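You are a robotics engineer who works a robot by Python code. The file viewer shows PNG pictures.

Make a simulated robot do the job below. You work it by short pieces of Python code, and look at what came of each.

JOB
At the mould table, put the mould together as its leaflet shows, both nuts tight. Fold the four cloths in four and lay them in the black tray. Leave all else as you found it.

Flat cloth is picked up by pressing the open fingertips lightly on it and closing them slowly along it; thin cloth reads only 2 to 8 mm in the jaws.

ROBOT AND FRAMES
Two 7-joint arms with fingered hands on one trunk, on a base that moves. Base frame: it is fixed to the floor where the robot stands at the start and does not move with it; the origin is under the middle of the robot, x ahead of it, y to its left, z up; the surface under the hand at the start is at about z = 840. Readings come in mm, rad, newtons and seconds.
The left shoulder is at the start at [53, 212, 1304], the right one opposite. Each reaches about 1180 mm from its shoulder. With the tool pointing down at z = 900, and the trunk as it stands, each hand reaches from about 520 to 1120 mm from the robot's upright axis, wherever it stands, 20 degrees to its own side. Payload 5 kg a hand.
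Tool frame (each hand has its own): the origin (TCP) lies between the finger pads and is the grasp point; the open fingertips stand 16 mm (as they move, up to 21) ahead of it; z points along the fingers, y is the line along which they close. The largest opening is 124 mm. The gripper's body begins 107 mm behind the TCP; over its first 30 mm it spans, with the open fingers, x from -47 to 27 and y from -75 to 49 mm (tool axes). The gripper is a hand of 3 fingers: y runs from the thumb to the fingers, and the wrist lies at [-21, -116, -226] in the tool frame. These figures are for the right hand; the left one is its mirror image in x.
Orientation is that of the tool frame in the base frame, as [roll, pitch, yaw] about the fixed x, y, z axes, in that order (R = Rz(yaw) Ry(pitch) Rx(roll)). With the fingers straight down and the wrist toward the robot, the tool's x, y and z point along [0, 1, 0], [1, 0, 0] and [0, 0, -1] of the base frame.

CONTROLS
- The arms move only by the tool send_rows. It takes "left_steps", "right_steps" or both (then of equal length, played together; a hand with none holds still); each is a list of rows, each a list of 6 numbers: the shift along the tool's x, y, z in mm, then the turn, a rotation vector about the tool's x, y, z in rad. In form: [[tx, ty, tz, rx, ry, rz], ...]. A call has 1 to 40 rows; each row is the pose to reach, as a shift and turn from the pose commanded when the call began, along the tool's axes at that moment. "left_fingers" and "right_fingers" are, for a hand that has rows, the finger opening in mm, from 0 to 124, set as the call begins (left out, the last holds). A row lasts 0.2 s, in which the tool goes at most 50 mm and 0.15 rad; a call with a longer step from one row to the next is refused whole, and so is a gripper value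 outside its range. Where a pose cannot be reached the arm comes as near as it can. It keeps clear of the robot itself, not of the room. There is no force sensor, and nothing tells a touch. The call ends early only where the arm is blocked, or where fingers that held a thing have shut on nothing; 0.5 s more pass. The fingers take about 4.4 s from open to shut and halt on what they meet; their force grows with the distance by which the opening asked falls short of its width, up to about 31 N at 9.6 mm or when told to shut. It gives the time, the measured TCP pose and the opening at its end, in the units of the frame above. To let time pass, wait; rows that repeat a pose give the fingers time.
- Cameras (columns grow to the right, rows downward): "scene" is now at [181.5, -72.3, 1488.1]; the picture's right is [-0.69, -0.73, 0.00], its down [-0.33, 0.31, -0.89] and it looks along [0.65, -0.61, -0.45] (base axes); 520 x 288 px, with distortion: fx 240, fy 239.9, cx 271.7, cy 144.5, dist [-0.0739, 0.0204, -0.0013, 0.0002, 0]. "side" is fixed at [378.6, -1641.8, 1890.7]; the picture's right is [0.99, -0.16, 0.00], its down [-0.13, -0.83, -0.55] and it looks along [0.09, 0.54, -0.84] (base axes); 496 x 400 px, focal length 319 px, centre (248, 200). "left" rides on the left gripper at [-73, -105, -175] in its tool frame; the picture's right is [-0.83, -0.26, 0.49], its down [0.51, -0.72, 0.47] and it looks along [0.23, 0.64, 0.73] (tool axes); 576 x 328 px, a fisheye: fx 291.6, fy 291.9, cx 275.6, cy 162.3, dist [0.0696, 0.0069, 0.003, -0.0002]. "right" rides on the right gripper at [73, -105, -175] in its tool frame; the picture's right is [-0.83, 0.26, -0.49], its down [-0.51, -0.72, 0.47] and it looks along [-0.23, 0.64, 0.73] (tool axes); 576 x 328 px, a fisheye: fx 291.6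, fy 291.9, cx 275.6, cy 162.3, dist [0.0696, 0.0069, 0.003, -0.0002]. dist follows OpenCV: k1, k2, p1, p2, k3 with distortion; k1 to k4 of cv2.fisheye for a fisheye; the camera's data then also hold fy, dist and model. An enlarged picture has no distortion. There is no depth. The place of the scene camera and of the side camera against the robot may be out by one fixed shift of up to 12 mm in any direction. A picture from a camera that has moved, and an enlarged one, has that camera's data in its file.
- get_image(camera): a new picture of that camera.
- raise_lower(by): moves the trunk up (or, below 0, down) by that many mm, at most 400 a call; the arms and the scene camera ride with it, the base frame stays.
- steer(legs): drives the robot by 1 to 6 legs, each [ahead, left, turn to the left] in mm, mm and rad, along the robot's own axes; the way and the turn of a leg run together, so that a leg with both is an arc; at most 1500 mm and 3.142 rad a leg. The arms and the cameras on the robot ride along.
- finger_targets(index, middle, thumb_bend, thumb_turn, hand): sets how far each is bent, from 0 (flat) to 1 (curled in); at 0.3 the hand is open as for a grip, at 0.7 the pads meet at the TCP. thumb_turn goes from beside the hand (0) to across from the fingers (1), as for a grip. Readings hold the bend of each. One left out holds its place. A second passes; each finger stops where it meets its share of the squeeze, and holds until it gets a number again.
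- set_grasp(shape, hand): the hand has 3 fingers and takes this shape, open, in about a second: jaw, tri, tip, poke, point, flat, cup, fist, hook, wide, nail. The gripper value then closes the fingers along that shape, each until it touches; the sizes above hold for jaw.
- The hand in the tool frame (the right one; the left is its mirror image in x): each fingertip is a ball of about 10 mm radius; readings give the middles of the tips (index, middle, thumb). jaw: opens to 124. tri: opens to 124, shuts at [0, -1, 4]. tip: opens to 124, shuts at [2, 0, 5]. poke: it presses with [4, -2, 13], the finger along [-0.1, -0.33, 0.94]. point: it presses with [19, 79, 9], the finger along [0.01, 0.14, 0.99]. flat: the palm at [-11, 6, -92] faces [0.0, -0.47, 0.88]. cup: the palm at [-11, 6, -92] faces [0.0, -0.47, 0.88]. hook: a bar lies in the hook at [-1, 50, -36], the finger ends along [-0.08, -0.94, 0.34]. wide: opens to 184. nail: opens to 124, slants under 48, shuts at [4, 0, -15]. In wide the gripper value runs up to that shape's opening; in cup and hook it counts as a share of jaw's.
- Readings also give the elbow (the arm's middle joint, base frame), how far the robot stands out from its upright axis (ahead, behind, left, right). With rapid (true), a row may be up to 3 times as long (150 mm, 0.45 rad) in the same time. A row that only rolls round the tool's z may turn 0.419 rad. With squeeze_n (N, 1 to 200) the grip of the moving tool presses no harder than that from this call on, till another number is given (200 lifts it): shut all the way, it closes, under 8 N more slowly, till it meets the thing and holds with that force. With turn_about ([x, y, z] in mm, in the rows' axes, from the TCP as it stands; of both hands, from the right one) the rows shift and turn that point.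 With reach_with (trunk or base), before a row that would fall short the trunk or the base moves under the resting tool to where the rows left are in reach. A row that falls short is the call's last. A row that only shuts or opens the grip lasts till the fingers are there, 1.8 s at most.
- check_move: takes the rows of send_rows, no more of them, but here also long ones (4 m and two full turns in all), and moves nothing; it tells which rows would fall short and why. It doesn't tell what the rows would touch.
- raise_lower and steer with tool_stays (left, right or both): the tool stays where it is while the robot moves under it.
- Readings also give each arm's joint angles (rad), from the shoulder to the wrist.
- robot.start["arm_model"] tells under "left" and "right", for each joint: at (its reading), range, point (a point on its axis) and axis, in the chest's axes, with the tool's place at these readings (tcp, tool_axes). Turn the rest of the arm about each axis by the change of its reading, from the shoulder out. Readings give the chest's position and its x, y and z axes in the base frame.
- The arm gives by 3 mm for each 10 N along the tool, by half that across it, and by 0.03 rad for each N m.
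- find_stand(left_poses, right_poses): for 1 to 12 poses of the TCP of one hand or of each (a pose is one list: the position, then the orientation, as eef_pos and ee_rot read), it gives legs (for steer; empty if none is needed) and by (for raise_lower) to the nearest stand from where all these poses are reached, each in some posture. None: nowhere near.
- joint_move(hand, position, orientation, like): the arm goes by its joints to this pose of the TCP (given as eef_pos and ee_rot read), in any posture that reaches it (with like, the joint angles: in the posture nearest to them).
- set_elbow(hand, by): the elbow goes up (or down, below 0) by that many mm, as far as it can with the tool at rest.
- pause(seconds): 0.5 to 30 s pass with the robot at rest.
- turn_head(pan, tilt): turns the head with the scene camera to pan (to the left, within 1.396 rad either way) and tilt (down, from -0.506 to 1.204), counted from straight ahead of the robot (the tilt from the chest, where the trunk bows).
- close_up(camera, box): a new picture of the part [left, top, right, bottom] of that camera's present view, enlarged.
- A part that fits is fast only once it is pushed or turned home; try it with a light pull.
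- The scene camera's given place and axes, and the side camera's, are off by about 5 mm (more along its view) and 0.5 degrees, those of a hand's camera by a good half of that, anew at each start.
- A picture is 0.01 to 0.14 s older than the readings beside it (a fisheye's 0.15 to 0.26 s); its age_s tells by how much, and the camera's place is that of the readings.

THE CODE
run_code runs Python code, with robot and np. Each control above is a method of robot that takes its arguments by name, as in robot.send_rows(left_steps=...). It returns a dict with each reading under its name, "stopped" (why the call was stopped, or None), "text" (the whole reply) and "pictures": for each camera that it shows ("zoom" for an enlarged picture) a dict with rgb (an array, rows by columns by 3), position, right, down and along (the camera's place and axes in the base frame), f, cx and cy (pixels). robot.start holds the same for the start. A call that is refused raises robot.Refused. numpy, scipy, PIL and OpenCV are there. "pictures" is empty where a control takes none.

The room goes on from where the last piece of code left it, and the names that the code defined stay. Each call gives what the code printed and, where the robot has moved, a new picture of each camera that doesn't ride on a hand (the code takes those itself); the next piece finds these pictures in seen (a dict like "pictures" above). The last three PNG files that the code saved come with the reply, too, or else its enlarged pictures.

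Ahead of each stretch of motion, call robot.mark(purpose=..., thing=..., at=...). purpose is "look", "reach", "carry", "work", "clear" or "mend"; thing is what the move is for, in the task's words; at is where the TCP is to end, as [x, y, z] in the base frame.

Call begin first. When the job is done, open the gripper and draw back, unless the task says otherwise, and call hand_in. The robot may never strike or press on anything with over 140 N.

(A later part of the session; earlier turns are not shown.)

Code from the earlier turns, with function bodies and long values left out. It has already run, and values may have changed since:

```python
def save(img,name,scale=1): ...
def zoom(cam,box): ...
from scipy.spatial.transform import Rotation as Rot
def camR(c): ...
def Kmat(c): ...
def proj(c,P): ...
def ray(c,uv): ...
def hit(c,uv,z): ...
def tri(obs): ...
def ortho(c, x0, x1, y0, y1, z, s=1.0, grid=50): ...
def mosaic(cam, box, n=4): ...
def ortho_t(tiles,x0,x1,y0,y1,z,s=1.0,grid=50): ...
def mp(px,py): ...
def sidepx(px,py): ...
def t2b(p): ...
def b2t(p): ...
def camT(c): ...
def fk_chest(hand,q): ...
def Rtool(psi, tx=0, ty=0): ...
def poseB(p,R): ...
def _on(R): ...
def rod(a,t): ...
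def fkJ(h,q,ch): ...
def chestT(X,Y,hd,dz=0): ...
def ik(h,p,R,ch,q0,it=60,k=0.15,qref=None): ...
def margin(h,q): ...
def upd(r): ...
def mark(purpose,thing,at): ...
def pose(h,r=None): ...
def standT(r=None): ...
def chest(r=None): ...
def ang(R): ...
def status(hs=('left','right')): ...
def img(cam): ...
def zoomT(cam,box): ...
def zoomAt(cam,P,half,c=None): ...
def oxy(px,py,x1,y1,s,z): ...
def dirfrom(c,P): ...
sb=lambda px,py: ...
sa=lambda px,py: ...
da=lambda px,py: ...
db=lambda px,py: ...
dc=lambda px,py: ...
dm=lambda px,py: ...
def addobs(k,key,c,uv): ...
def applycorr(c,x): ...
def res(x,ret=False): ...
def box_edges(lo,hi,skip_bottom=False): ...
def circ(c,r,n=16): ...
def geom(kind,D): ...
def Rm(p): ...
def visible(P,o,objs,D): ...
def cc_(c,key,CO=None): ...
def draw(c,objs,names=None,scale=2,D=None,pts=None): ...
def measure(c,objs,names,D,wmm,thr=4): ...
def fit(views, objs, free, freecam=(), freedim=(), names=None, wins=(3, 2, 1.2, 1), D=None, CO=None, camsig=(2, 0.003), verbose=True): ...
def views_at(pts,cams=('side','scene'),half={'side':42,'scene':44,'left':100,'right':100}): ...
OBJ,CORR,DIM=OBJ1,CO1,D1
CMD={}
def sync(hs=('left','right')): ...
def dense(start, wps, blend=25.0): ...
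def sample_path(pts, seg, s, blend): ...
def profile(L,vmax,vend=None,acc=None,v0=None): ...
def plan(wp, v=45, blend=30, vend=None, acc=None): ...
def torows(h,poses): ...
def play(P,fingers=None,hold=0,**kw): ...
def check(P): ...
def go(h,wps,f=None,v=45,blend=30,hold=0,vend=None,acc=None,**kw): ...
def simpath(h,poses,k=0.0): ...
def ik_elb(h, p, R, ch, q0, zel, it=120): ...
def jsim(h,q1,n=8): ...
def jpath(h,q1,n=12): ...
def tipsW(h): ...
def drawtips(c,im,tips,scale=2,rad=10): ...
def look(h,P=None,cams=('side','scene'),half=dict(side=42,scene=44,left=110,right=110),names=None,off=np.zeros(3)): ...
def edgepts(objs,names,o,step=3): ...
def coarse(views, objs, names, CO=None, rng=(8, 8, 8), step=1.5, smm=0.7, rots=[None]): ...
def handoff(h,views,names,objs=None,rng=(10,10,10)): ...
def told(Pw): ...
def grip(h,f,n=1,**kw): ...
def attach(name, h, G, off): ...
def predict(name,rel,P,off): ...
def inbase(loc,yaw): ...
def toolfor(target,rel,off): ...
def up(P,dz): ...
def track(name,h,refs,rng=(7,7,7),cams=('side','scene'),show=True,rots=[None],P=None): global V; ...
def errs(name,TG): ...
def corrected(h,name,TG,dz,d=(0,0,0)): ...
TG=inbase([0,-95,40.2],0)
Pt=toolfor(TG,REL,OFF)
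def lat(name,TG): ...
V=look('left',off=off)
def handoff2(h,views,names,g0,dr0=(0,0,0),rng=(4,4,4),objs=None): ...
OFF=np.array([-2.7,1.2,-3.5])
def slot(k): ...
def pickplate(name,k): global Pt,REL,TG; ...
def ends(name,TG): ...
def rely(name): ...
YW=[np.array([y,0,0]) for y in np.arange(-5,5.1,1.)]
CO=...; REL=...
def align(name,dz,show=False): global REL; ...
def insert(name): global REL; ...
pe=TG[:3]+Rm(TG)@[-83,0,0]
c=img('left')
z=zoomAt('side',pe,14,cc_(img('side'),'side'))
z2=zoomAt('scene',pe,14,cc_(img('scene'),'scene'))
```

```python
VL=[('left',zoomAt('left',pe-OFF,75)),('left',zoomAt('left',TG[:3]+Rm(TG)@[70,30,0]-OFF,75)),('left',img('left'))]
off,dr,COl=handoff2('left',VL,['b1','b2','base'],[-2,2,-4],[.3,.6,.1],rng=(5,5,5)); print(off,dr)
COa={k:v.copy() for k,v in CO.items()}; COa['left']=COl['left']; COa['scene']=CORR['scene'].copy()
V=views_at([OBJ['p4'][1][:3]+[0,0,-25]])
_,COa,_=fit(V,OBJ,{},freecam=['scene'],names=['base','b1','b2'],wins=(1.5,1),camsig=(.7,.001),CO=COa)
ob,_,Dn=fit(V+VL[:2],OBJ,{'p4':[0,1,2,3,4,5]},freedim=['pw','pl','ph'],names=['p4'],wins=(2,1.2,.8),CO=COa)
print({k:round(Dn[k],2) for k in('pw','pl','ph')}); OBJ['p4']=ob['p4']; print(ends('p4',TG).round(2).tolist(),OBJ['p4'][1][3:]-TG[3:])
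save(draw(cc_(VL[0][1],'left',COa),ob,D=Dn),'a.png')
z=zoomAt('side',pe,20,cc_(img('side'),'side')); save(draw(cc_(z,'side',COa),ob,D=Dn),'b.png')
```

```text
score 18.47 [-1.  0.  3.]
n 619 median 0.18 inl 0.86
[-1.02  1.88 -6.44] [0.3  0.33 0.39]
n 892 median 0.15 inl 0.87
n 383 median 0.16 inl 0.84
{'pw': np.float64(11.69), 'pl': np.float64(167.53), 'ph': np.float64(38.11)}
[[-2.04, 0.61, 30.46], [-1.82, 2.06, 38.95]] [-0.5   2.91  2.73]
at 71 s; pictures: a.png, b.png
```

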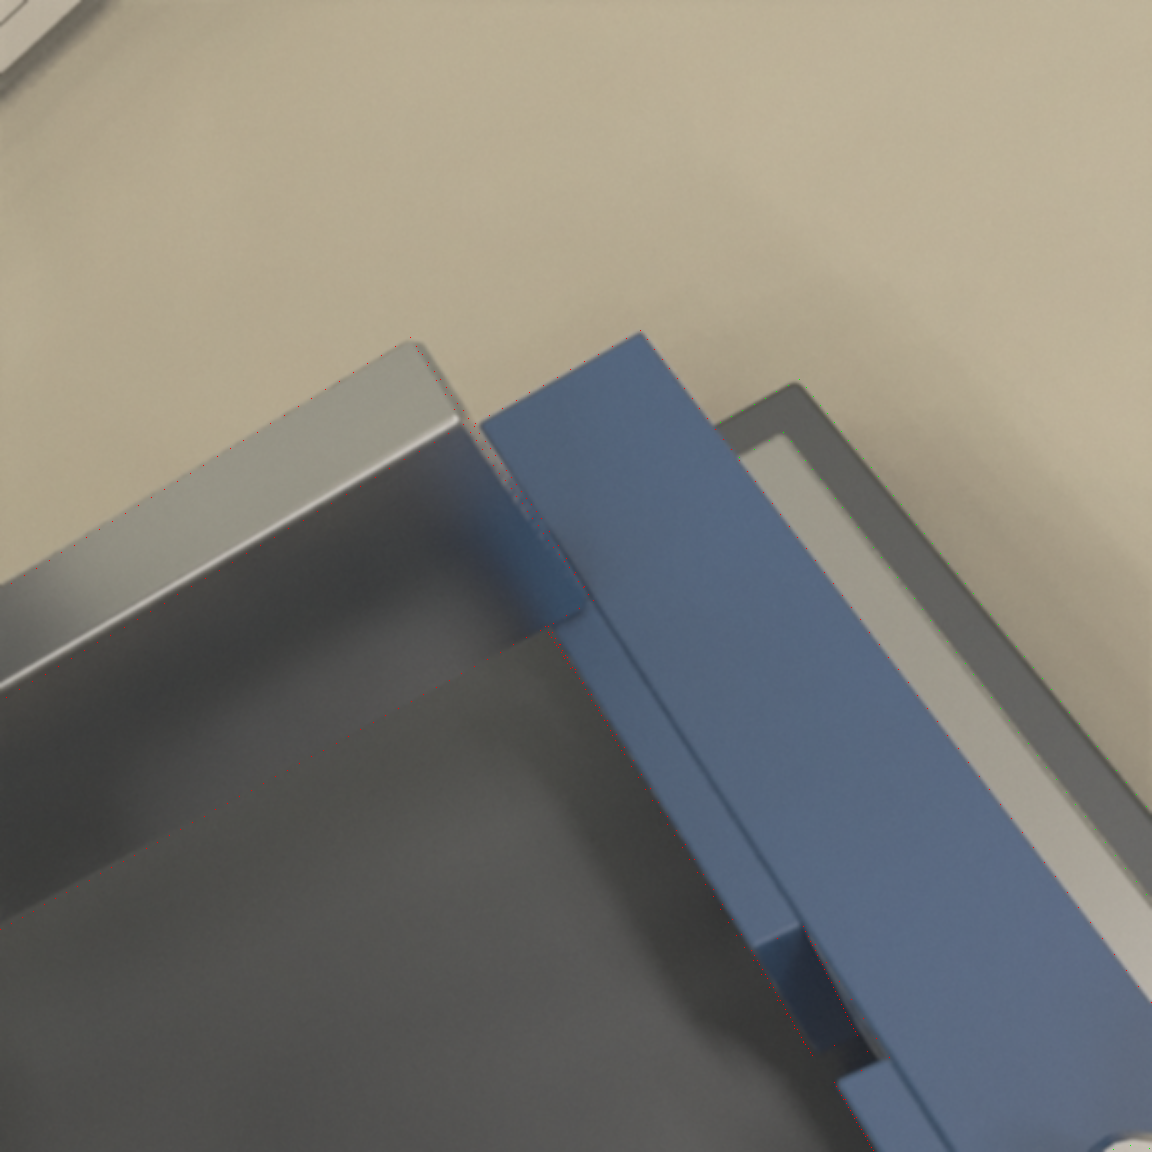

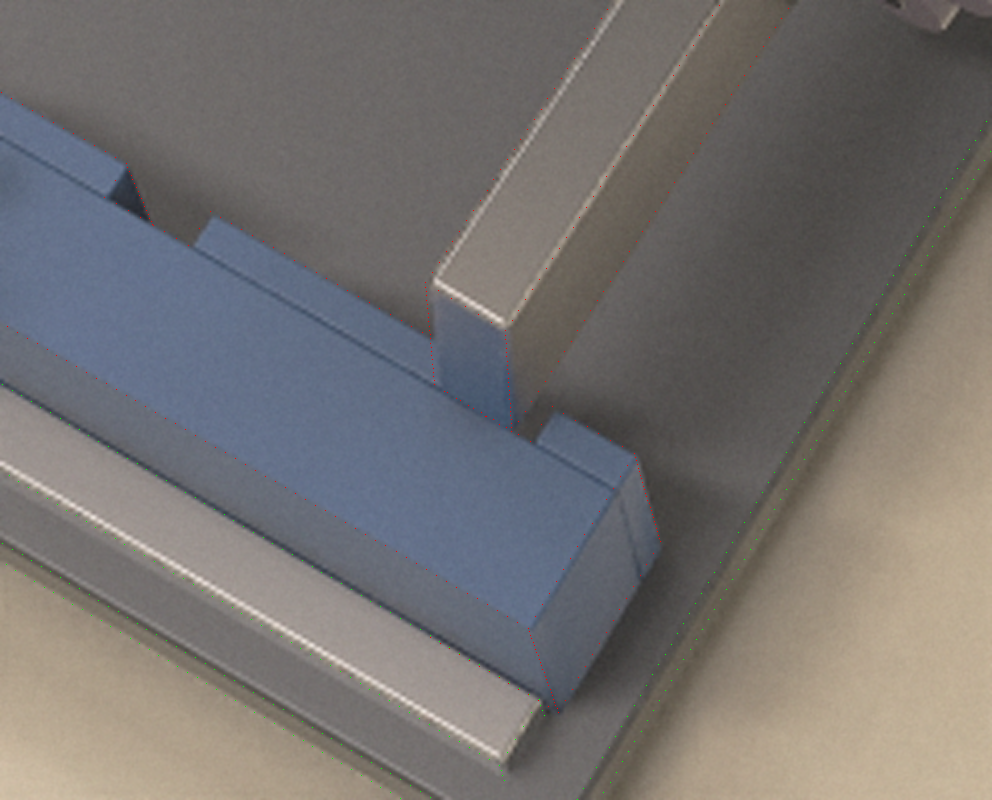

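```python
DIM.update(pw=11.6,ph=39.3,pl=167.6)
def track3(name,rots=[None],rng=(3,3,3),show=True,g0=[-1,1.9,-6.4]):
    global V,COa
    OBJ[name][1]=predict(name,REL,pose('left'),OFF); p=OBJ[name][1]
    V=views_at([p[:3]+[0,0,-25]]); c=img('left')
    VL=[('left',zoomAt('left',p[:3]+Rm(p)@[-70,10,-35]-OFF,75,c)),('left',zoomAt('left',p[:3]+Rm(p)@[70,25,-35]-OFF,75,c))]
    off,dr,COl=handoff2('left',VL+[('left',c)],['b1','b2','base'],g0,[.3,.35,.35],rng=(4,4,4))
    _,COa,_=fit(V,OBJ,{},freecam=['scene'],names=['base','b1','b2'],wins=(1.5,1),camsig=(.7,.001),verbose=False); COa['left']=COl['left']
    s,g,ro=coarse(V+VL,OBJ,[name],COa,rng,step=1,rots=rots); OBJ[name][1][:3]+=g
    if ro is not None: OBJ[name][1][3:]+=ro
    ob,_,_=fit(V+VL,OBJ,{name:[0,1,2,3,4,5]},names=[name],wins=(1.5,1,.8),CO=COa); OBJ[name]=ob[name]
    e=ends(name,TG); print('off',off,'ends',e.round(2).tolist(),'rot',OBJ[name][1][3:]-TG[3:],'rel',rely(name))
    if show:
        for i,(k,c) in enumerate(V+VL[:1]): save(draw(cc_(c,k,COa),OBJ,scale=1.5),'abc'[i]+'.png')
    return e
REL=attach('p4','left',pose('left'),OFF)
e=track3('p4',show=False)
REL=attach('p4','left',pose('left'),OFF)
mark('mend','plate',CMD['left'][0])
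T2=TG.copy(); T2[4]=2.0
Pa=corrected('left','p4',T2,34.3,d=Rm(TG)@[0.8,-0.1,0]); Pb=corrected('left','p4',TG,32.5,d=Rm(TG)@[0,-0.1,0])
print(Pa[0]-CMD['left'][0],ang(Pa[1])-ang(CMD['left'][1]),Pb[0]-CMD['left'][0],ang(Pb[1])-ang(CMD['left'][1]))
go('left',[Pa,Pb],v=5,acc=4,blend=1)
PR=[np.array([y,p_,0]) for y in(-1,0,1) for p_ in(-2,0,2,4)]
e=track3('p4',rots=PR)
```

```text
score 19.07 [0. 0. 1.]
n 616 median 0.2 inl 0.85
n 384 median 0.24 inl 0.83
off [-1.09  1.88 -6.42] ends [[-1.83, 0.53, 30.68], [-1.63, 1.92, 38.87]] rot [-0.48  2.8   2.57] rel (array([ 4.7,  2.5, -7.5]), array([   0.57,   -4.19, -176.43]))
[ 0.05  0.66 -0.54] [ 0.7  -2.59  0.75] [-0.08  0.15 -2.49] [ 0.44 -2.62  2.76]
score 17.98 [-1.  0.  4.]
n 545 median 0.17 inl 0.9
n 417 median 0.27 inl 0.86
off [-0.73  2.02 -8.62] ends [[0.58, 0.02, 34.41], [0.69, -0.59, 28.26]] rot [ 0.21 -2.1  -0.58] rel (array([ 3.7,  2.4, -7.5]), array([   0.63,   -2.23, -177.22]))
at 72 s; pictures: scene, side, a.png, b.png, c.png
```

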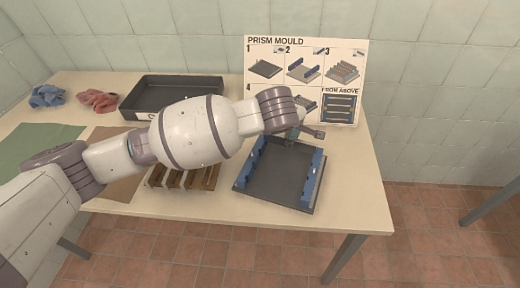

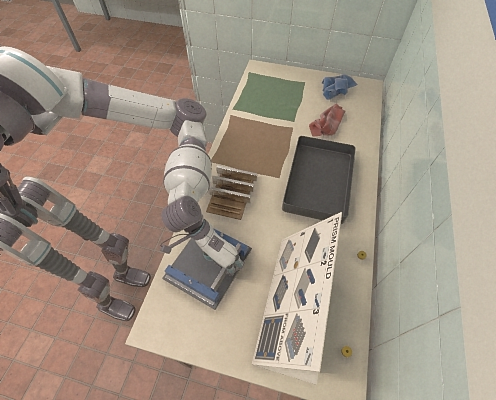

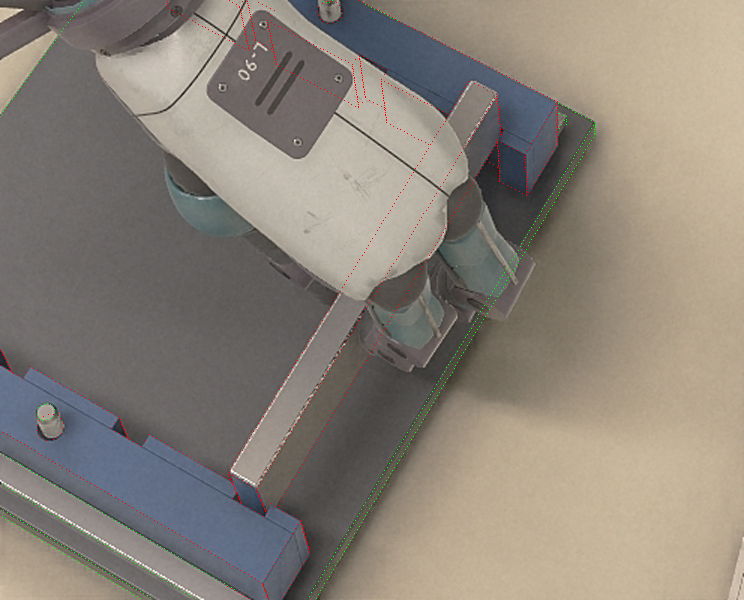

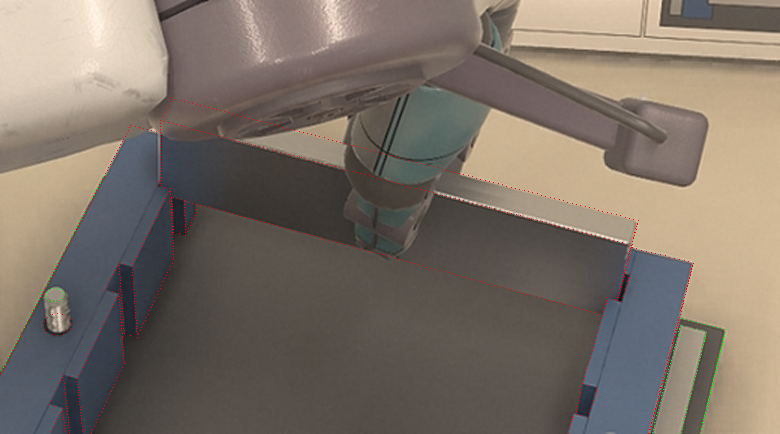

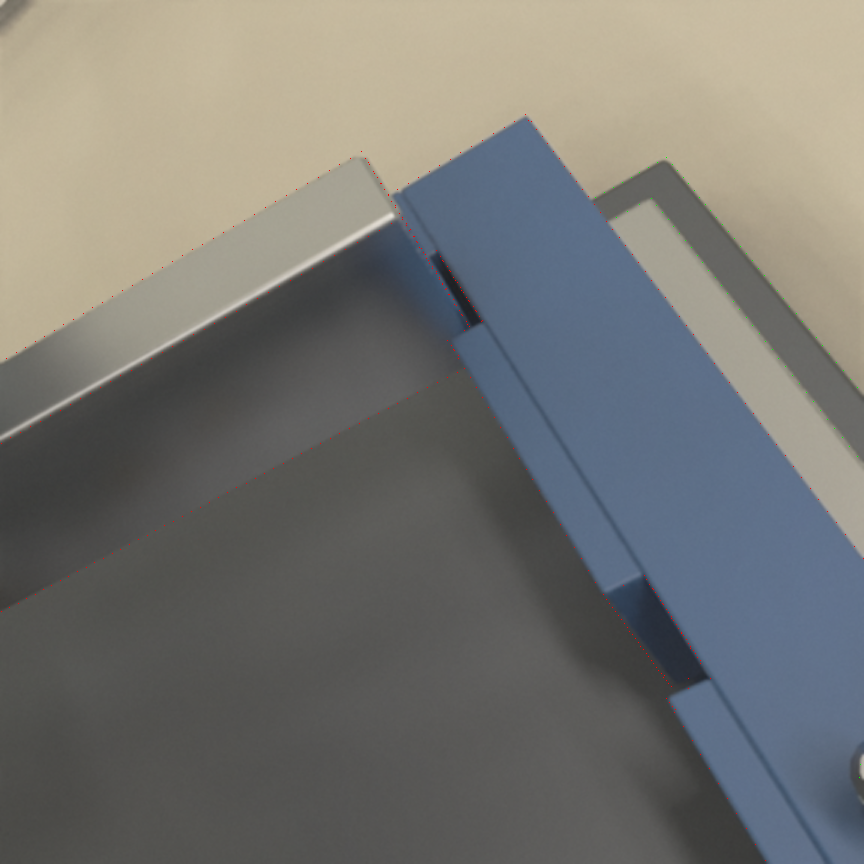

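```python
REL=attach('p4','left',pose('left'),OFF)
mark('work','plate',Pt[0])
T2=TG.copy(); T2[5]=-0.3
Pa=corrected('left','p4',T2,25)
go('left',[Pa,up(Pa,-28.5)],v=7,acc=4,blend=2)
print('z err',pose('left')[0][2]-CMD['left'][0][2])
e=track3('p4',rots=[np.array([0,p_,0]) for p_ in(-2,0,2)],rng=(3,3,4))
```

```text
z err 1.557433154187379
score 18.54 [0. 0. 2.]
n 668 median 0.15 inl 0.9
n 236 median 0.17 inl 0.78
off [-1.1   2.09 -8.14] ends [[-1.86, 0.53, -2.61], [-1.84, -0.6, -0.72]] rot [0.39 0.65 0.06] rel (array([ 1.6,  1.8, -7.1]), array([   0.36,   -2.96, -176.66]))
at 74 s; pictures: scene, side, a.png, b.png, c.png
```

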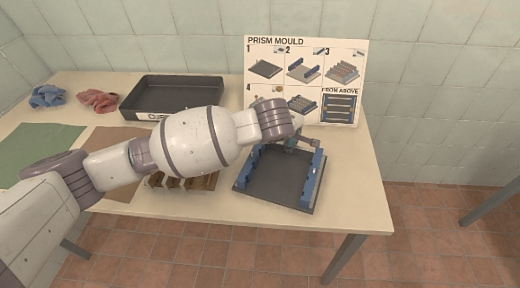

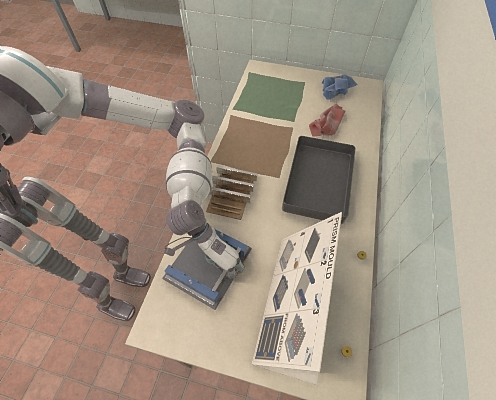

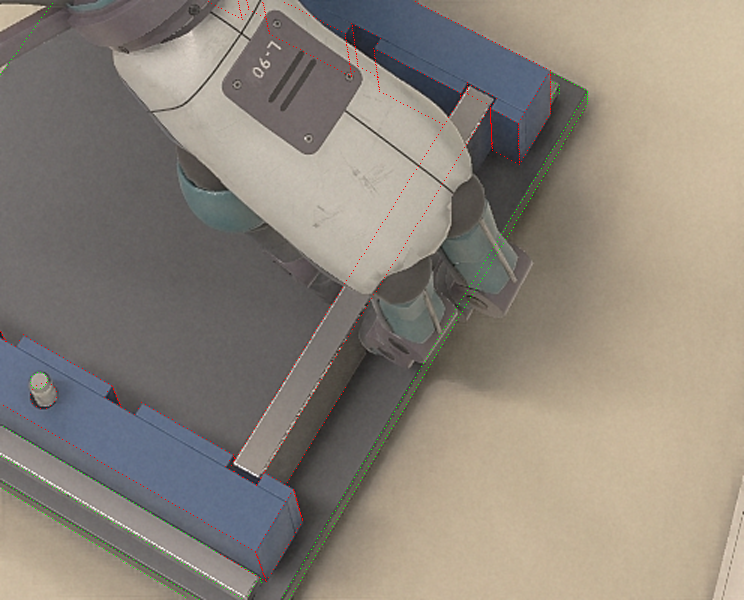

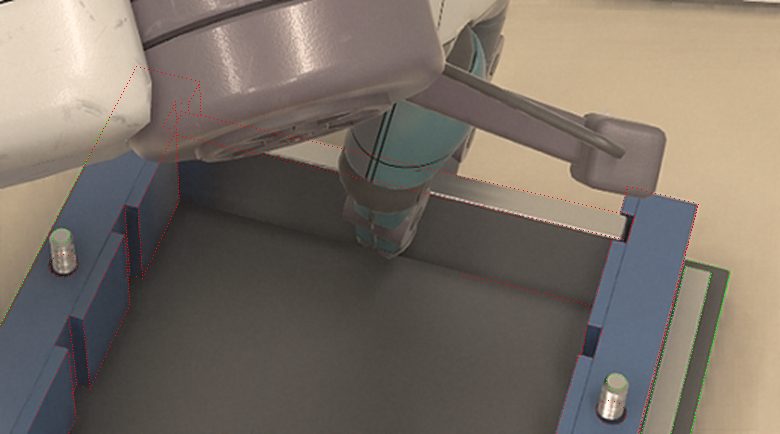

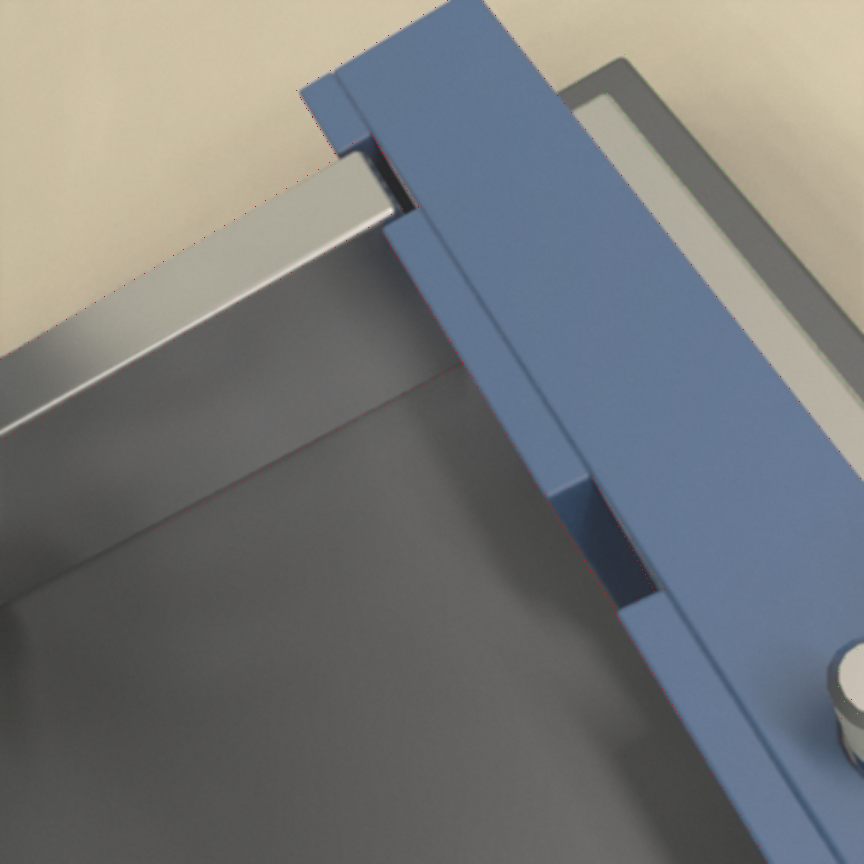

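```python
DIM.update(pw=11.6,ph=38.1,pl=167.6)
def ends(name,TG):
    p=OBJ[name][1]; Rb=Rm(TG)
    return np.array([Rb.T@(p[:3]+Rm(p)@[s*83.75,0,-38.1]-(TG[:3]+Rb@[s*83.75,0,-38.1])) for s in(1,-1)])
OFFR=np.array([-4.,1.5,-4.5]); OFF=np.array([-1.,2.,-6.5])
def nextplate(name,k):
    global REL,TG,Pt
    mark('clear','plate',CMD['left'][0]+[0,0,55])
    Pn=(pose('left')[0],CMD['left'][1]); play({'left':[Pn]},{'left':25})
    pp=OBJ[name][1]; g=np.array([pp[0]-1,pp[1]-1,878.])-OFFR; Rg=Rtool(pp[3]-90)
    mark('reach','plate',g)
    P=plan({'left':[up(Pn,58),(g+[0,-15,70],Rg),(g+[0,0,45],Rg),(g,Rg)]},v=42,blend=18,vend=6,acc=12)
    t=check(P)['text']; assert 'every row' in t,t
    play(P); status(['left'])
    r=grip('left',0); assert r['left_opening']>4
    REL=attach(name,'left',pose('left'),OFFR); REL=(REL[0]*[1,0,1]+[0,2.2,0],Rot.from_euler('ZYX',[0.4,-0.8,-177],degrees=True).as_matrix())
    TG=slot(k); TG[2]=889.3; Pt=toolfor(TG,REL,OFF); print(TG,Pt[0],ang(Pt[1]))
    mark('carry','plate',up(Pt,46)[0]); Pg=CMD['left']
    P=plan({'left':[up(Pg,45),(Pg[0]+[0,-15,84],Pg[1]),(Pt[0]+[0,45,80],Pt[1]),up(Pt,70),up(Pt,46)]},v=38,blend=20,vend=6,acc=12)
    t=check(P)['text']; assert 'every row' in t,t
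    r=play(P); status(['left']); print(r['left_fingertips'])
OBJ['p4'][1]=np.r_[TG[:2],889.3,TG[3:]]
nextplate('p3',2)
YP=[np.array([y,p_,0]) for y in np.arange(-4,4.1,1.) for p_ in(-1.5,0,1.5)]
e=track3('p3',rots=YP,rng=(4,4,4))
```

```text
t 79.2 stand [ -457.52 -1195.82    -1.26] chest [ -423.62 -1195.47  1310.4 ]
left [ 157.71 -910.51  881.7 ] [-89.66  -0.21   0.29] open 27.4 jaw q [ 1.3   1.14 -1.18  1.77  1.86 -1.09 -1.13] elb [-198. -568. 1178.]
opening 6.9 [[-8.0, 10.8, 5.1], [14.6, 10.5, 5.5], [-0.6, -14.4, 3.6]]
[  187.72 -1194.04   889.3     75.63     0.       0.  ] [  186.76 -1196.54   887.7 ] [-13.93  -3.01   0.78]
t 85.1 stand [ -457.52 -1195.82    -1.26] chest [ -423.47 -1195.07  1311.5 ]
left [  185.43 -1195.79   932.6 ] [-14.03  -3.41   0.8 ] open 6.0 jaw q [ 1.34  0.66 -1.26  2.11  0.5  -1.43  1.11] elb [ -57. -725. 1092.]
[[-9.0, 11.2, 4.8], [14.6, 10.5, 5.5], [-0.6, -14.4, 3.6]]
score 17.62 [0. 0. 0.]
n 814 median 0.22 inl 0.8
n 354 median 0.13 inl 0.84
off [-1.01  2.09 -6.09] ends [[0.42, 6.06, 48.23], [0.46, 3.52, 45.62]] rot [ 0.87 -0.89 -0.96] rel (array([  0.6,  -1.6, -10.2]), array([  -0.52,    0.12, -177.53]))
at 85 s; pictures: scene, side, a.png, b.png, c.png
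```

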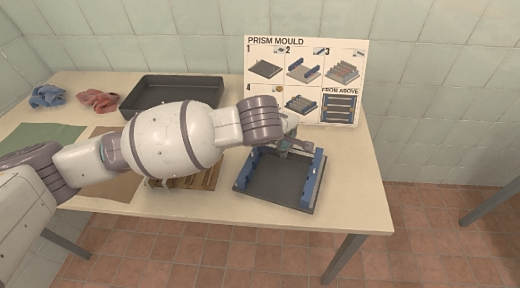

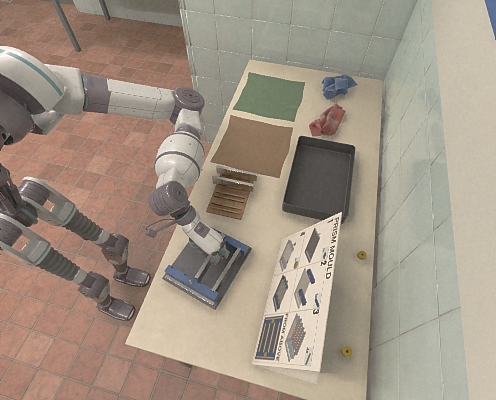

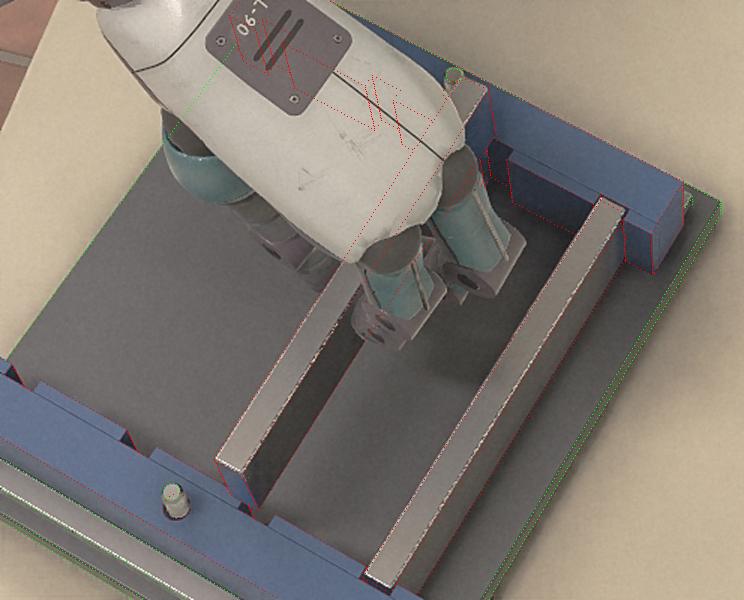

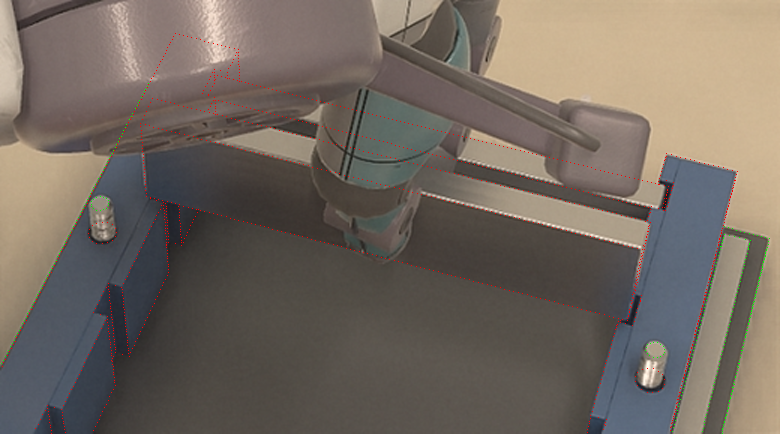

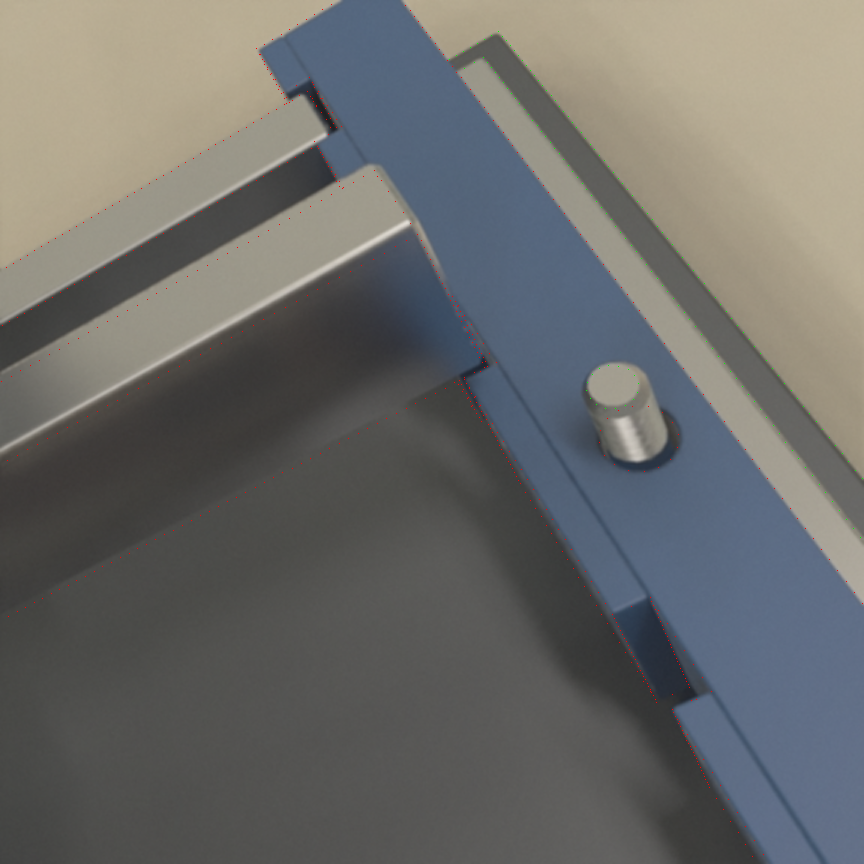

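```python
YS=[np.array([y,0,0]) for y in np.arange(-3,3.1,1.)]
def align(name,dz,show=True):
    global REL
    REL=attach(name,'left',pose('left'),OFF)
    r=go('left',[corrected('left',name,TG,dz)],v=6,acc=4); print(r['left_fingertips'])
    return track3(name,rots=YS,show=show)
e=align('p3',42.5)
```

```text
[[-9.0, 11.2, 4.8], [14.6, 10.5, 5.5], [-0.6, -14.4, 3.6]]
score 17.41 [2. 0. 2.]
n 772 median 0.21 inl 0.83
n 413 median 0.13 inl 0.86
off [-2.98  1.68 -7.5 ] ends [[-0.4, 1.04, 42.95], [-0.4, 0.69, 42.51]] rot [ 0.12 -0.15  0.43] rel (array([ -0.4,  -2.7, -10.2]), array([  -0.69,    0.29, -177.48]))
at 86 s; pictures: scene, side, a.png, b.png, c.png
```

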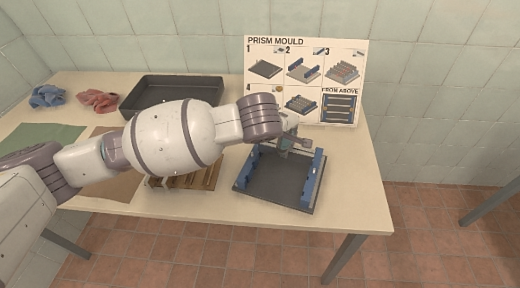

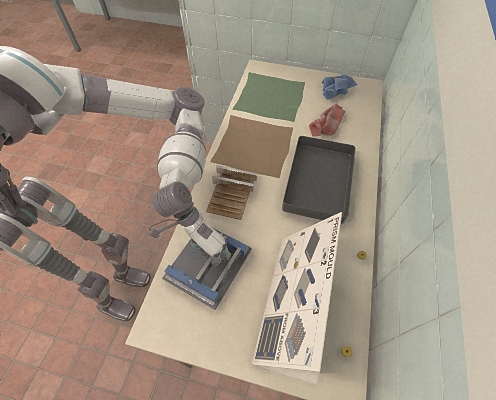

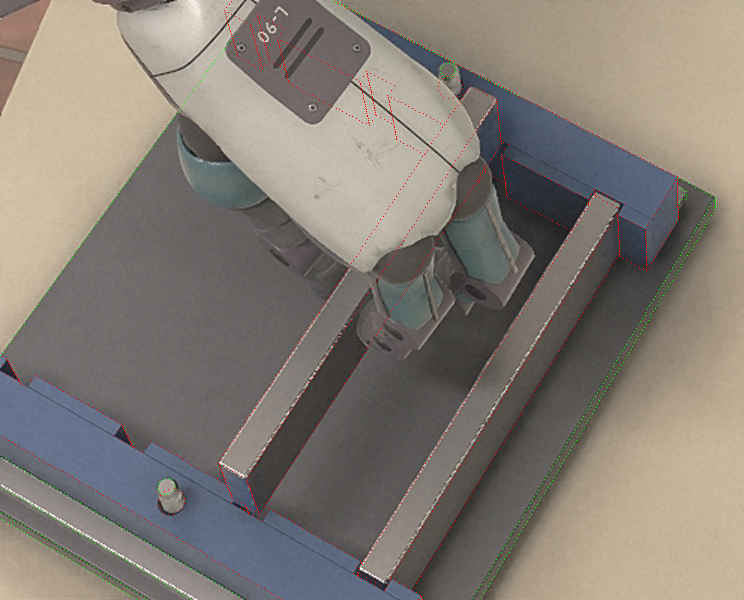

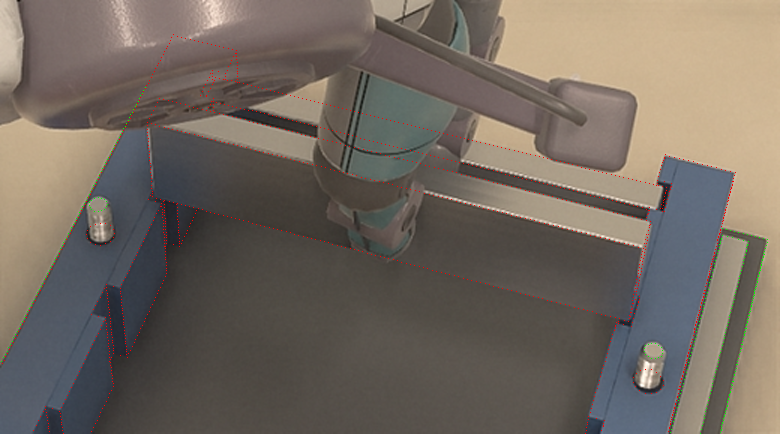

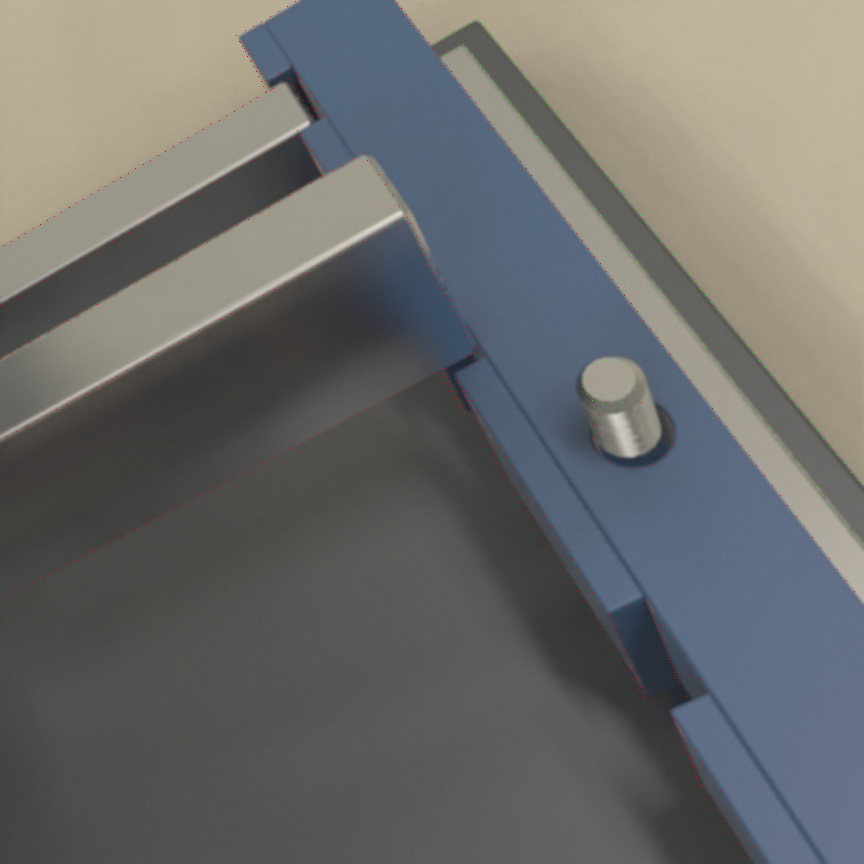

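```python
def insert(name):
    global REL
    e0=ends(name,TG); s=-np.sign(e0[:,1].mean())*min(.5,abs(e0[:,1].mean()))
    REL=attach(name,'left',pose('left'),OFF)
    mark('work','plate',Pt[0])
    Pa=corrected('left',name,TG,41.3,d=Rm(TG)@[0,s*.4,0]); Pb=corrected('left',name,TG,37,d=Rm(TG)@[0,s,0]); Pc=corrected('left',name,TG,34,d=Rm(TG)@[0,s*.4,0])
    play({'left':[Pa,(Pa[0]*.5+Pb[0]*.5,Pa[1]),Pb,Pc]})
    e=track3(name,rots=[np.array([y,p_,0]) for y in(-1,0,1) for p_ in(-4,-2,0,2,4)],show=False)
    if e[:,2].max()<37.8:
        finish(name)
    else:
        for i,(k,c) in enumerate(V): save(draw(cc_(c,k,COa),OBJ),'ab'[i]+'.png')
def finish(name):
    global REL
    REL=attach(name,'left',pose('left'),OFF)
    Pa=corrected('left',name,TG,26)
    go('left',[Pa,up(Pa,-28.5)],v=8,acc=4,blend=2)
    print('z err',pose('left')[0][2]-CMD['left'][0][2])
    e=track3(name,rots=[np.array([0,p_,0]) for p_ in(-2,0,2)],rng=(3,3,4))
insert('p3')
```

```text
score 17.87 [1. 0. 1.]
n 760 median 0.2 inl 0.85
n 353 median 0.17 inl 0.78
off [-1.84  1.55 -6.04] ends [[0.29, -0.68, 34.35], [0.29, -0.87, 34.71]] rot [ 0.07  0.12 -0.12] rel (array([ -0.1,  -2.2, -10.5]), array([  -0.63,    0.31, -177.57]))
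z err 2.8815657405342563
score 18.62 [1. 0. 0.]
n 783 median 0.2 inl 0.84
n 287 median 0.21 inl 0.81
off [-1.69  1.96 -5.58] ends [[-0.88, -0.37, 0.95], [-0.87, -1.13, 2.64]] rot [0.26 0.58 0.22] rel (array([  0.1,  -1.8, -11.3]), array([  -0.85,   -0.14, -177.  ]))
at 89 s; pictures: scene, side, a.png, b.png, c.png
```

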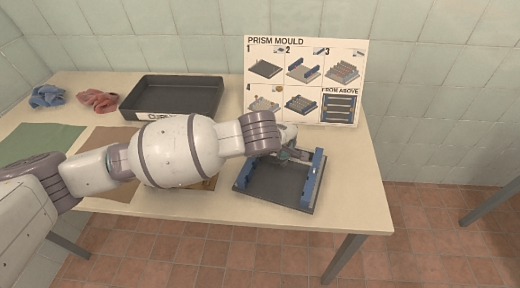

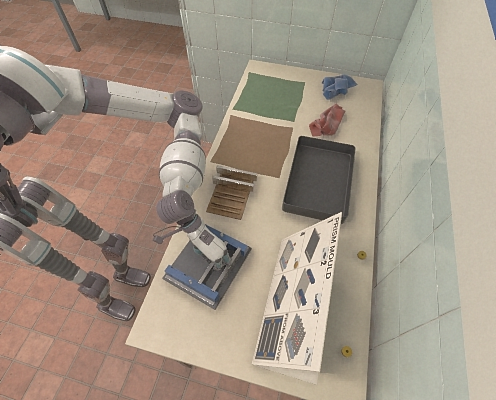

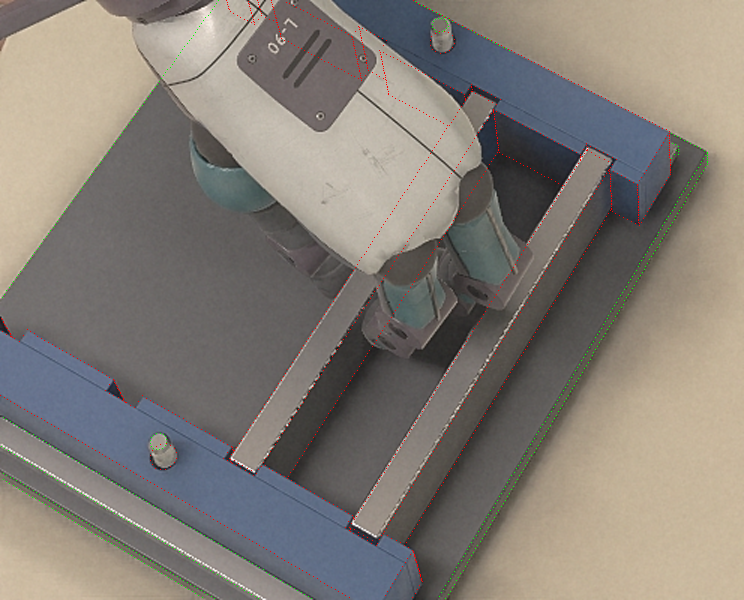

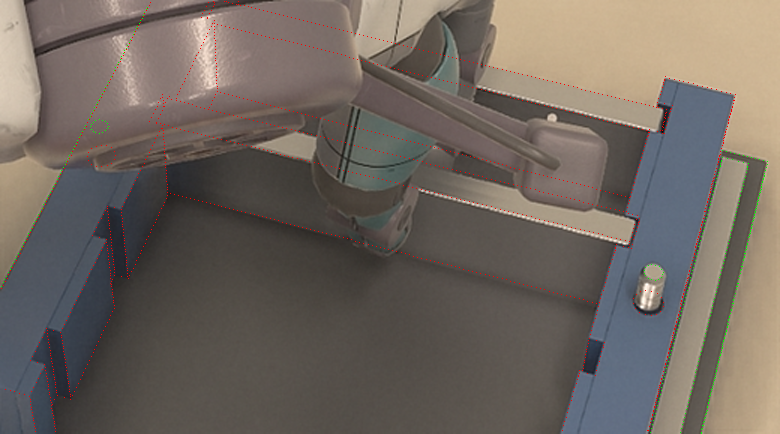

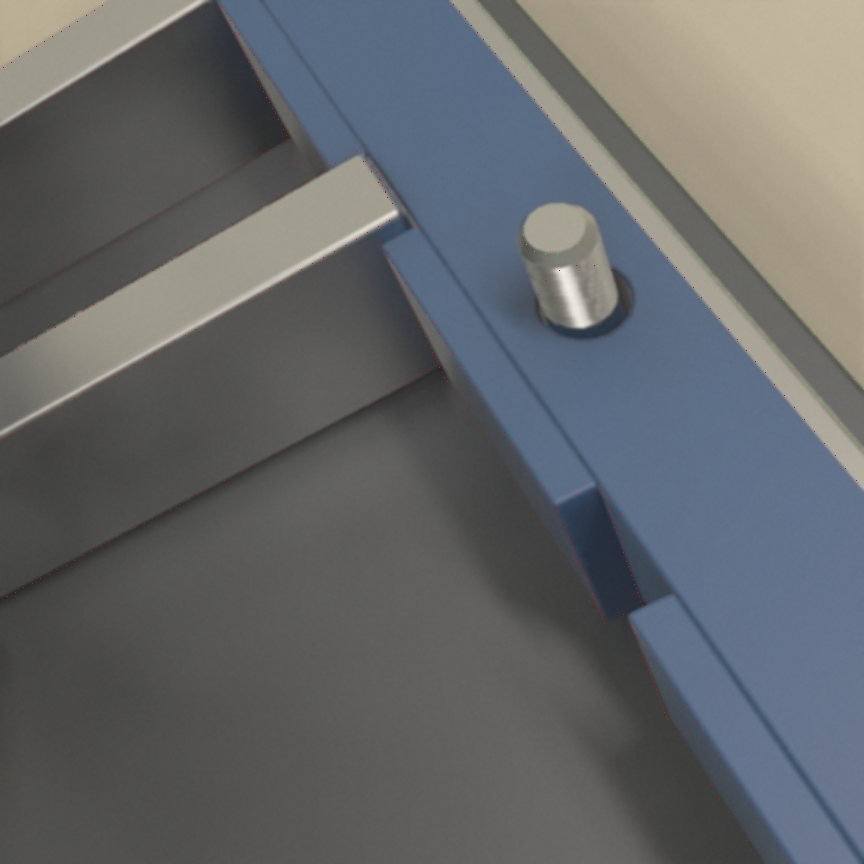

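```python
mark('clear','plate',CMD['left'][0]+[0,0,55])
Pn=(pose('left')[0],CMD['left'][1]); r=play({'left':[Pn]},{'left':22}); print(r['left_opening'],r['left_fingertips'])
REL=attach('p3','left',pose('left'),OFF)
e=track3('p3',rots=[np.array([0,p_,0]) for p_ in(-1,0,1)],rng=(2,2,4))
```

```text
10.2 [[-9.4, 12.9, 4.4], [15.1, 13.1, 4.9], [-1.7, -17.8, 3.0]]
score 18.44 [-1.  0.  3.]
n 791 median 0.2 inl 0.84
n 311 median 0.15 inl 0.86
off [-0.44  1.65 -8.05] ends [[-0.15, -0.4, 1.32], [-0.15, -0.44, 0.7]] rot [ 0.01 -0.21 -0.08] rel (array([  0. ,  -1.4, -10.3]), array([  -0.67,    0.65, -177.35]))
at 90 s; pictures: scene, side, a.png, b.png, c.png
```

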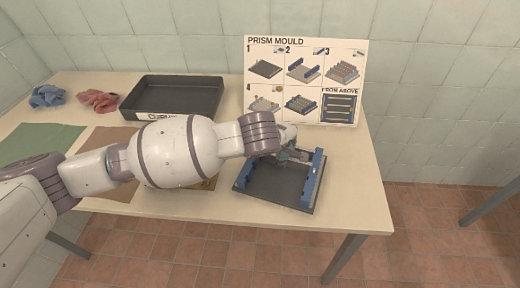

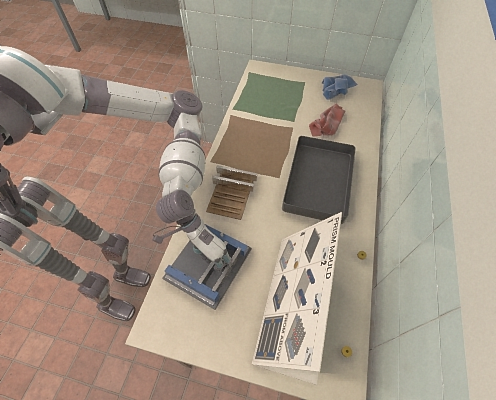

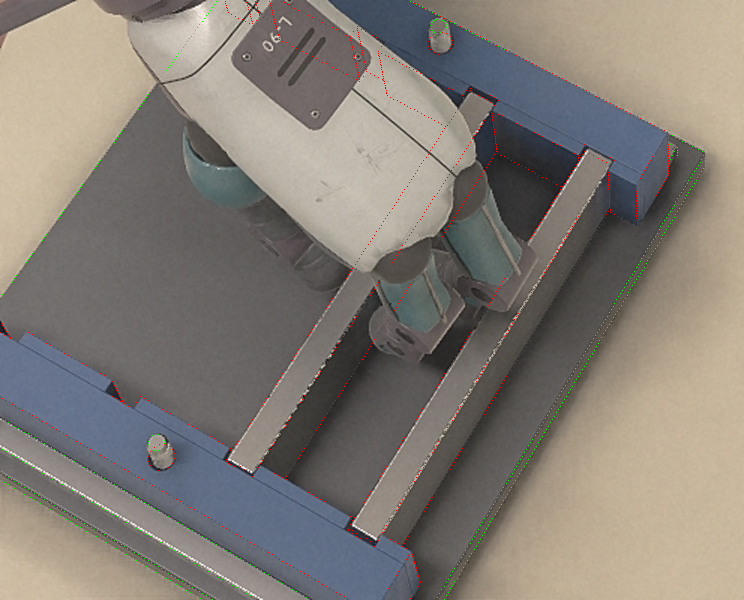

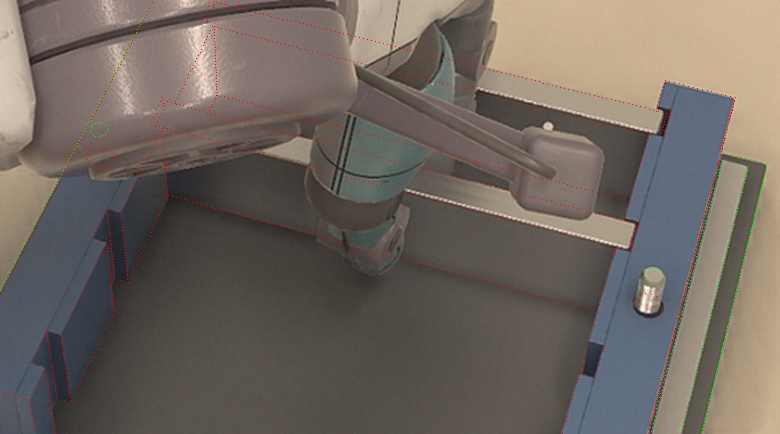

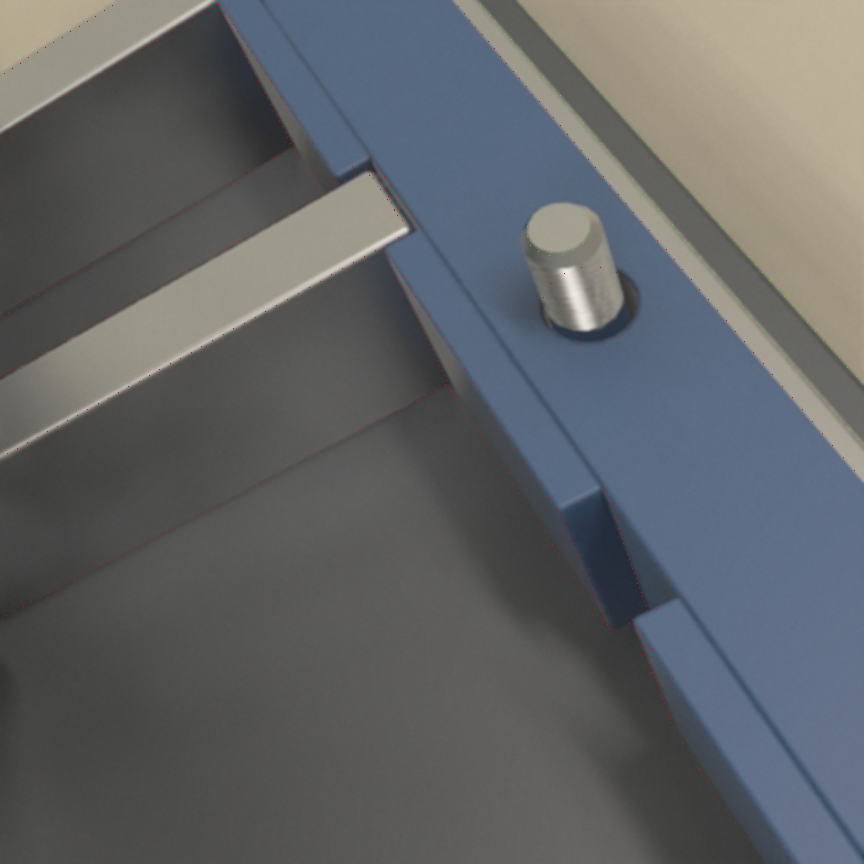

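```python
def nextplate(name,k,release=False):
    global REL,TG,Pt
    mark('clear','plate',CMD['left'][0]+[0,0,55])
    if release:
        play({'left':[CMD['left']]},{'left':22})
    Pn=(pose('left')[0],CMD['left'][1])
    pp=OBJ[name][1]; g=np.array([pp[0]-1.5,pp[1]-0.5,879.5])-OFFR; Rg=Rtool(pp[3]-90)
    mark('reach','plate',g)
    P=plan({'left':[up(Pn,58),(g+[0,-15,70],Rg),(g+[0,0,45],Rg),(g,Rg)]},v=42,blend=18,vend=6,acc=12)
    t=check(P)['text']; assert 'every row' in t,t
    play(P,{'left':25}); status(['left'])
    r=grip('left',0); assert r['left_opening']>4
    ft=np.array(r['left_fingertips']); yc=((ft[0,1]+ft[1,1])/2+ft[2,1])/2
    REL=attach(name,'left',pose('left'),OFFR); REL=(REL[0]*[1,0,1]+[0,yc,0],Rot.from_euler('ZYX',[-0.2,-0.2,-177.3],degrees=True).as_matrix())
    TG=slot(k); TG[2]=889.5; Pt=toolfor(TG,REL,OFF); print(TG,Pt[0],ang(Pt[1]))
    mark('carry','plate',up(Pt,46)[0]); Pg=CMD['left']
    P=plan({'left':[up(Pg,45),(Pg[0]+[0,-15,84],Pg[1]),(Pt[0]+[0,45,80],Pt[1]),up(Pt,70),up(Pt,46)]},v=38,blend=20,vend=6,acc=12)
    t=check(P)['text']; assert 'every row' in t,t
    r=play(P); status(['left']); print(r['left_fingertips'])
nextplate('p2',1)
e=track3('p2',rots=YP,rng=(4,4,4),show=False)
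e=align('p2',42.5)
```

```text
t 93.5 stand [ -457.52 -1195.82    -1.26] chest [ -423.97 -1195.41  1311.3 ]
left [ 156.07 -855.82  882.2 ] [-89.83   0.03   0.23] open 24.5 jaw q [ 1.31  1.19 -1.2   1.71  1.94 -1.12 -1.25] elb [-217. -555. 1195.]
opening 5.9 [[-12.2, 12.1, 5.3], [14.0, 12.1, 5.2], [-0.3, -13.8, 2.1]]
[  137.31 -1181.26   889.5     75.63     0.       0.  ] [  139.14 -1184.74   889.24] [-14.56  -2.7    0.21]
t 99.2 stand [ -457.52 -1195.82    -1.26] chest [ -423.41 -1195.7   1311.5 ]
left [  137.75 -1183.68   933.8 ] [-14.72  -3.07   0.23] open 4.5 jaw q [ 1.35  0.72 -1.3   2.23  0.5  -1.44  1.17] elb [ -72. -700. 1102.]
[[-5.8, 9.9, 4.2], [15.0, 10.0, 4.3], [-1.2, -16.2, 2.8]]
score 18.03 [1. 0. 1.]
n 954 median 0.23 inl 0.81
n 372 median 0.23 inl 0.8
off [-1.7   2.32 -7.49] ends [[0.4, 5.79, 45.31], [0.47, 1.33, 47.19]] rot [ 1.53  0.64 -0.21] rel (array([ 1.4, -2.8, -8.6]), array([  -1.92,   -0.77, -177.13]))
[[-5.8, 11.4, 5.6], [15.0, 10.0, 4.3], [-0.9, -15.1, 2.9]]
score 16.73 [1. 0. 2.]
n 909 median 0.22 inl 0.82
n 325 median 0.33 inl 0.71
off [-1.7   2.38 -8.31] ends [[0.74, 4.1, 40.8], [1.19, -8.21, 40.58]] rot [ 4.21 -0.07  1.11] rel (array([ 2.6, -0.6, -6.3]), array([  -5.91,   -0.44, -176.03]))
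at 100 s; pictures: scene, side, a.png, b.png, c.png
```

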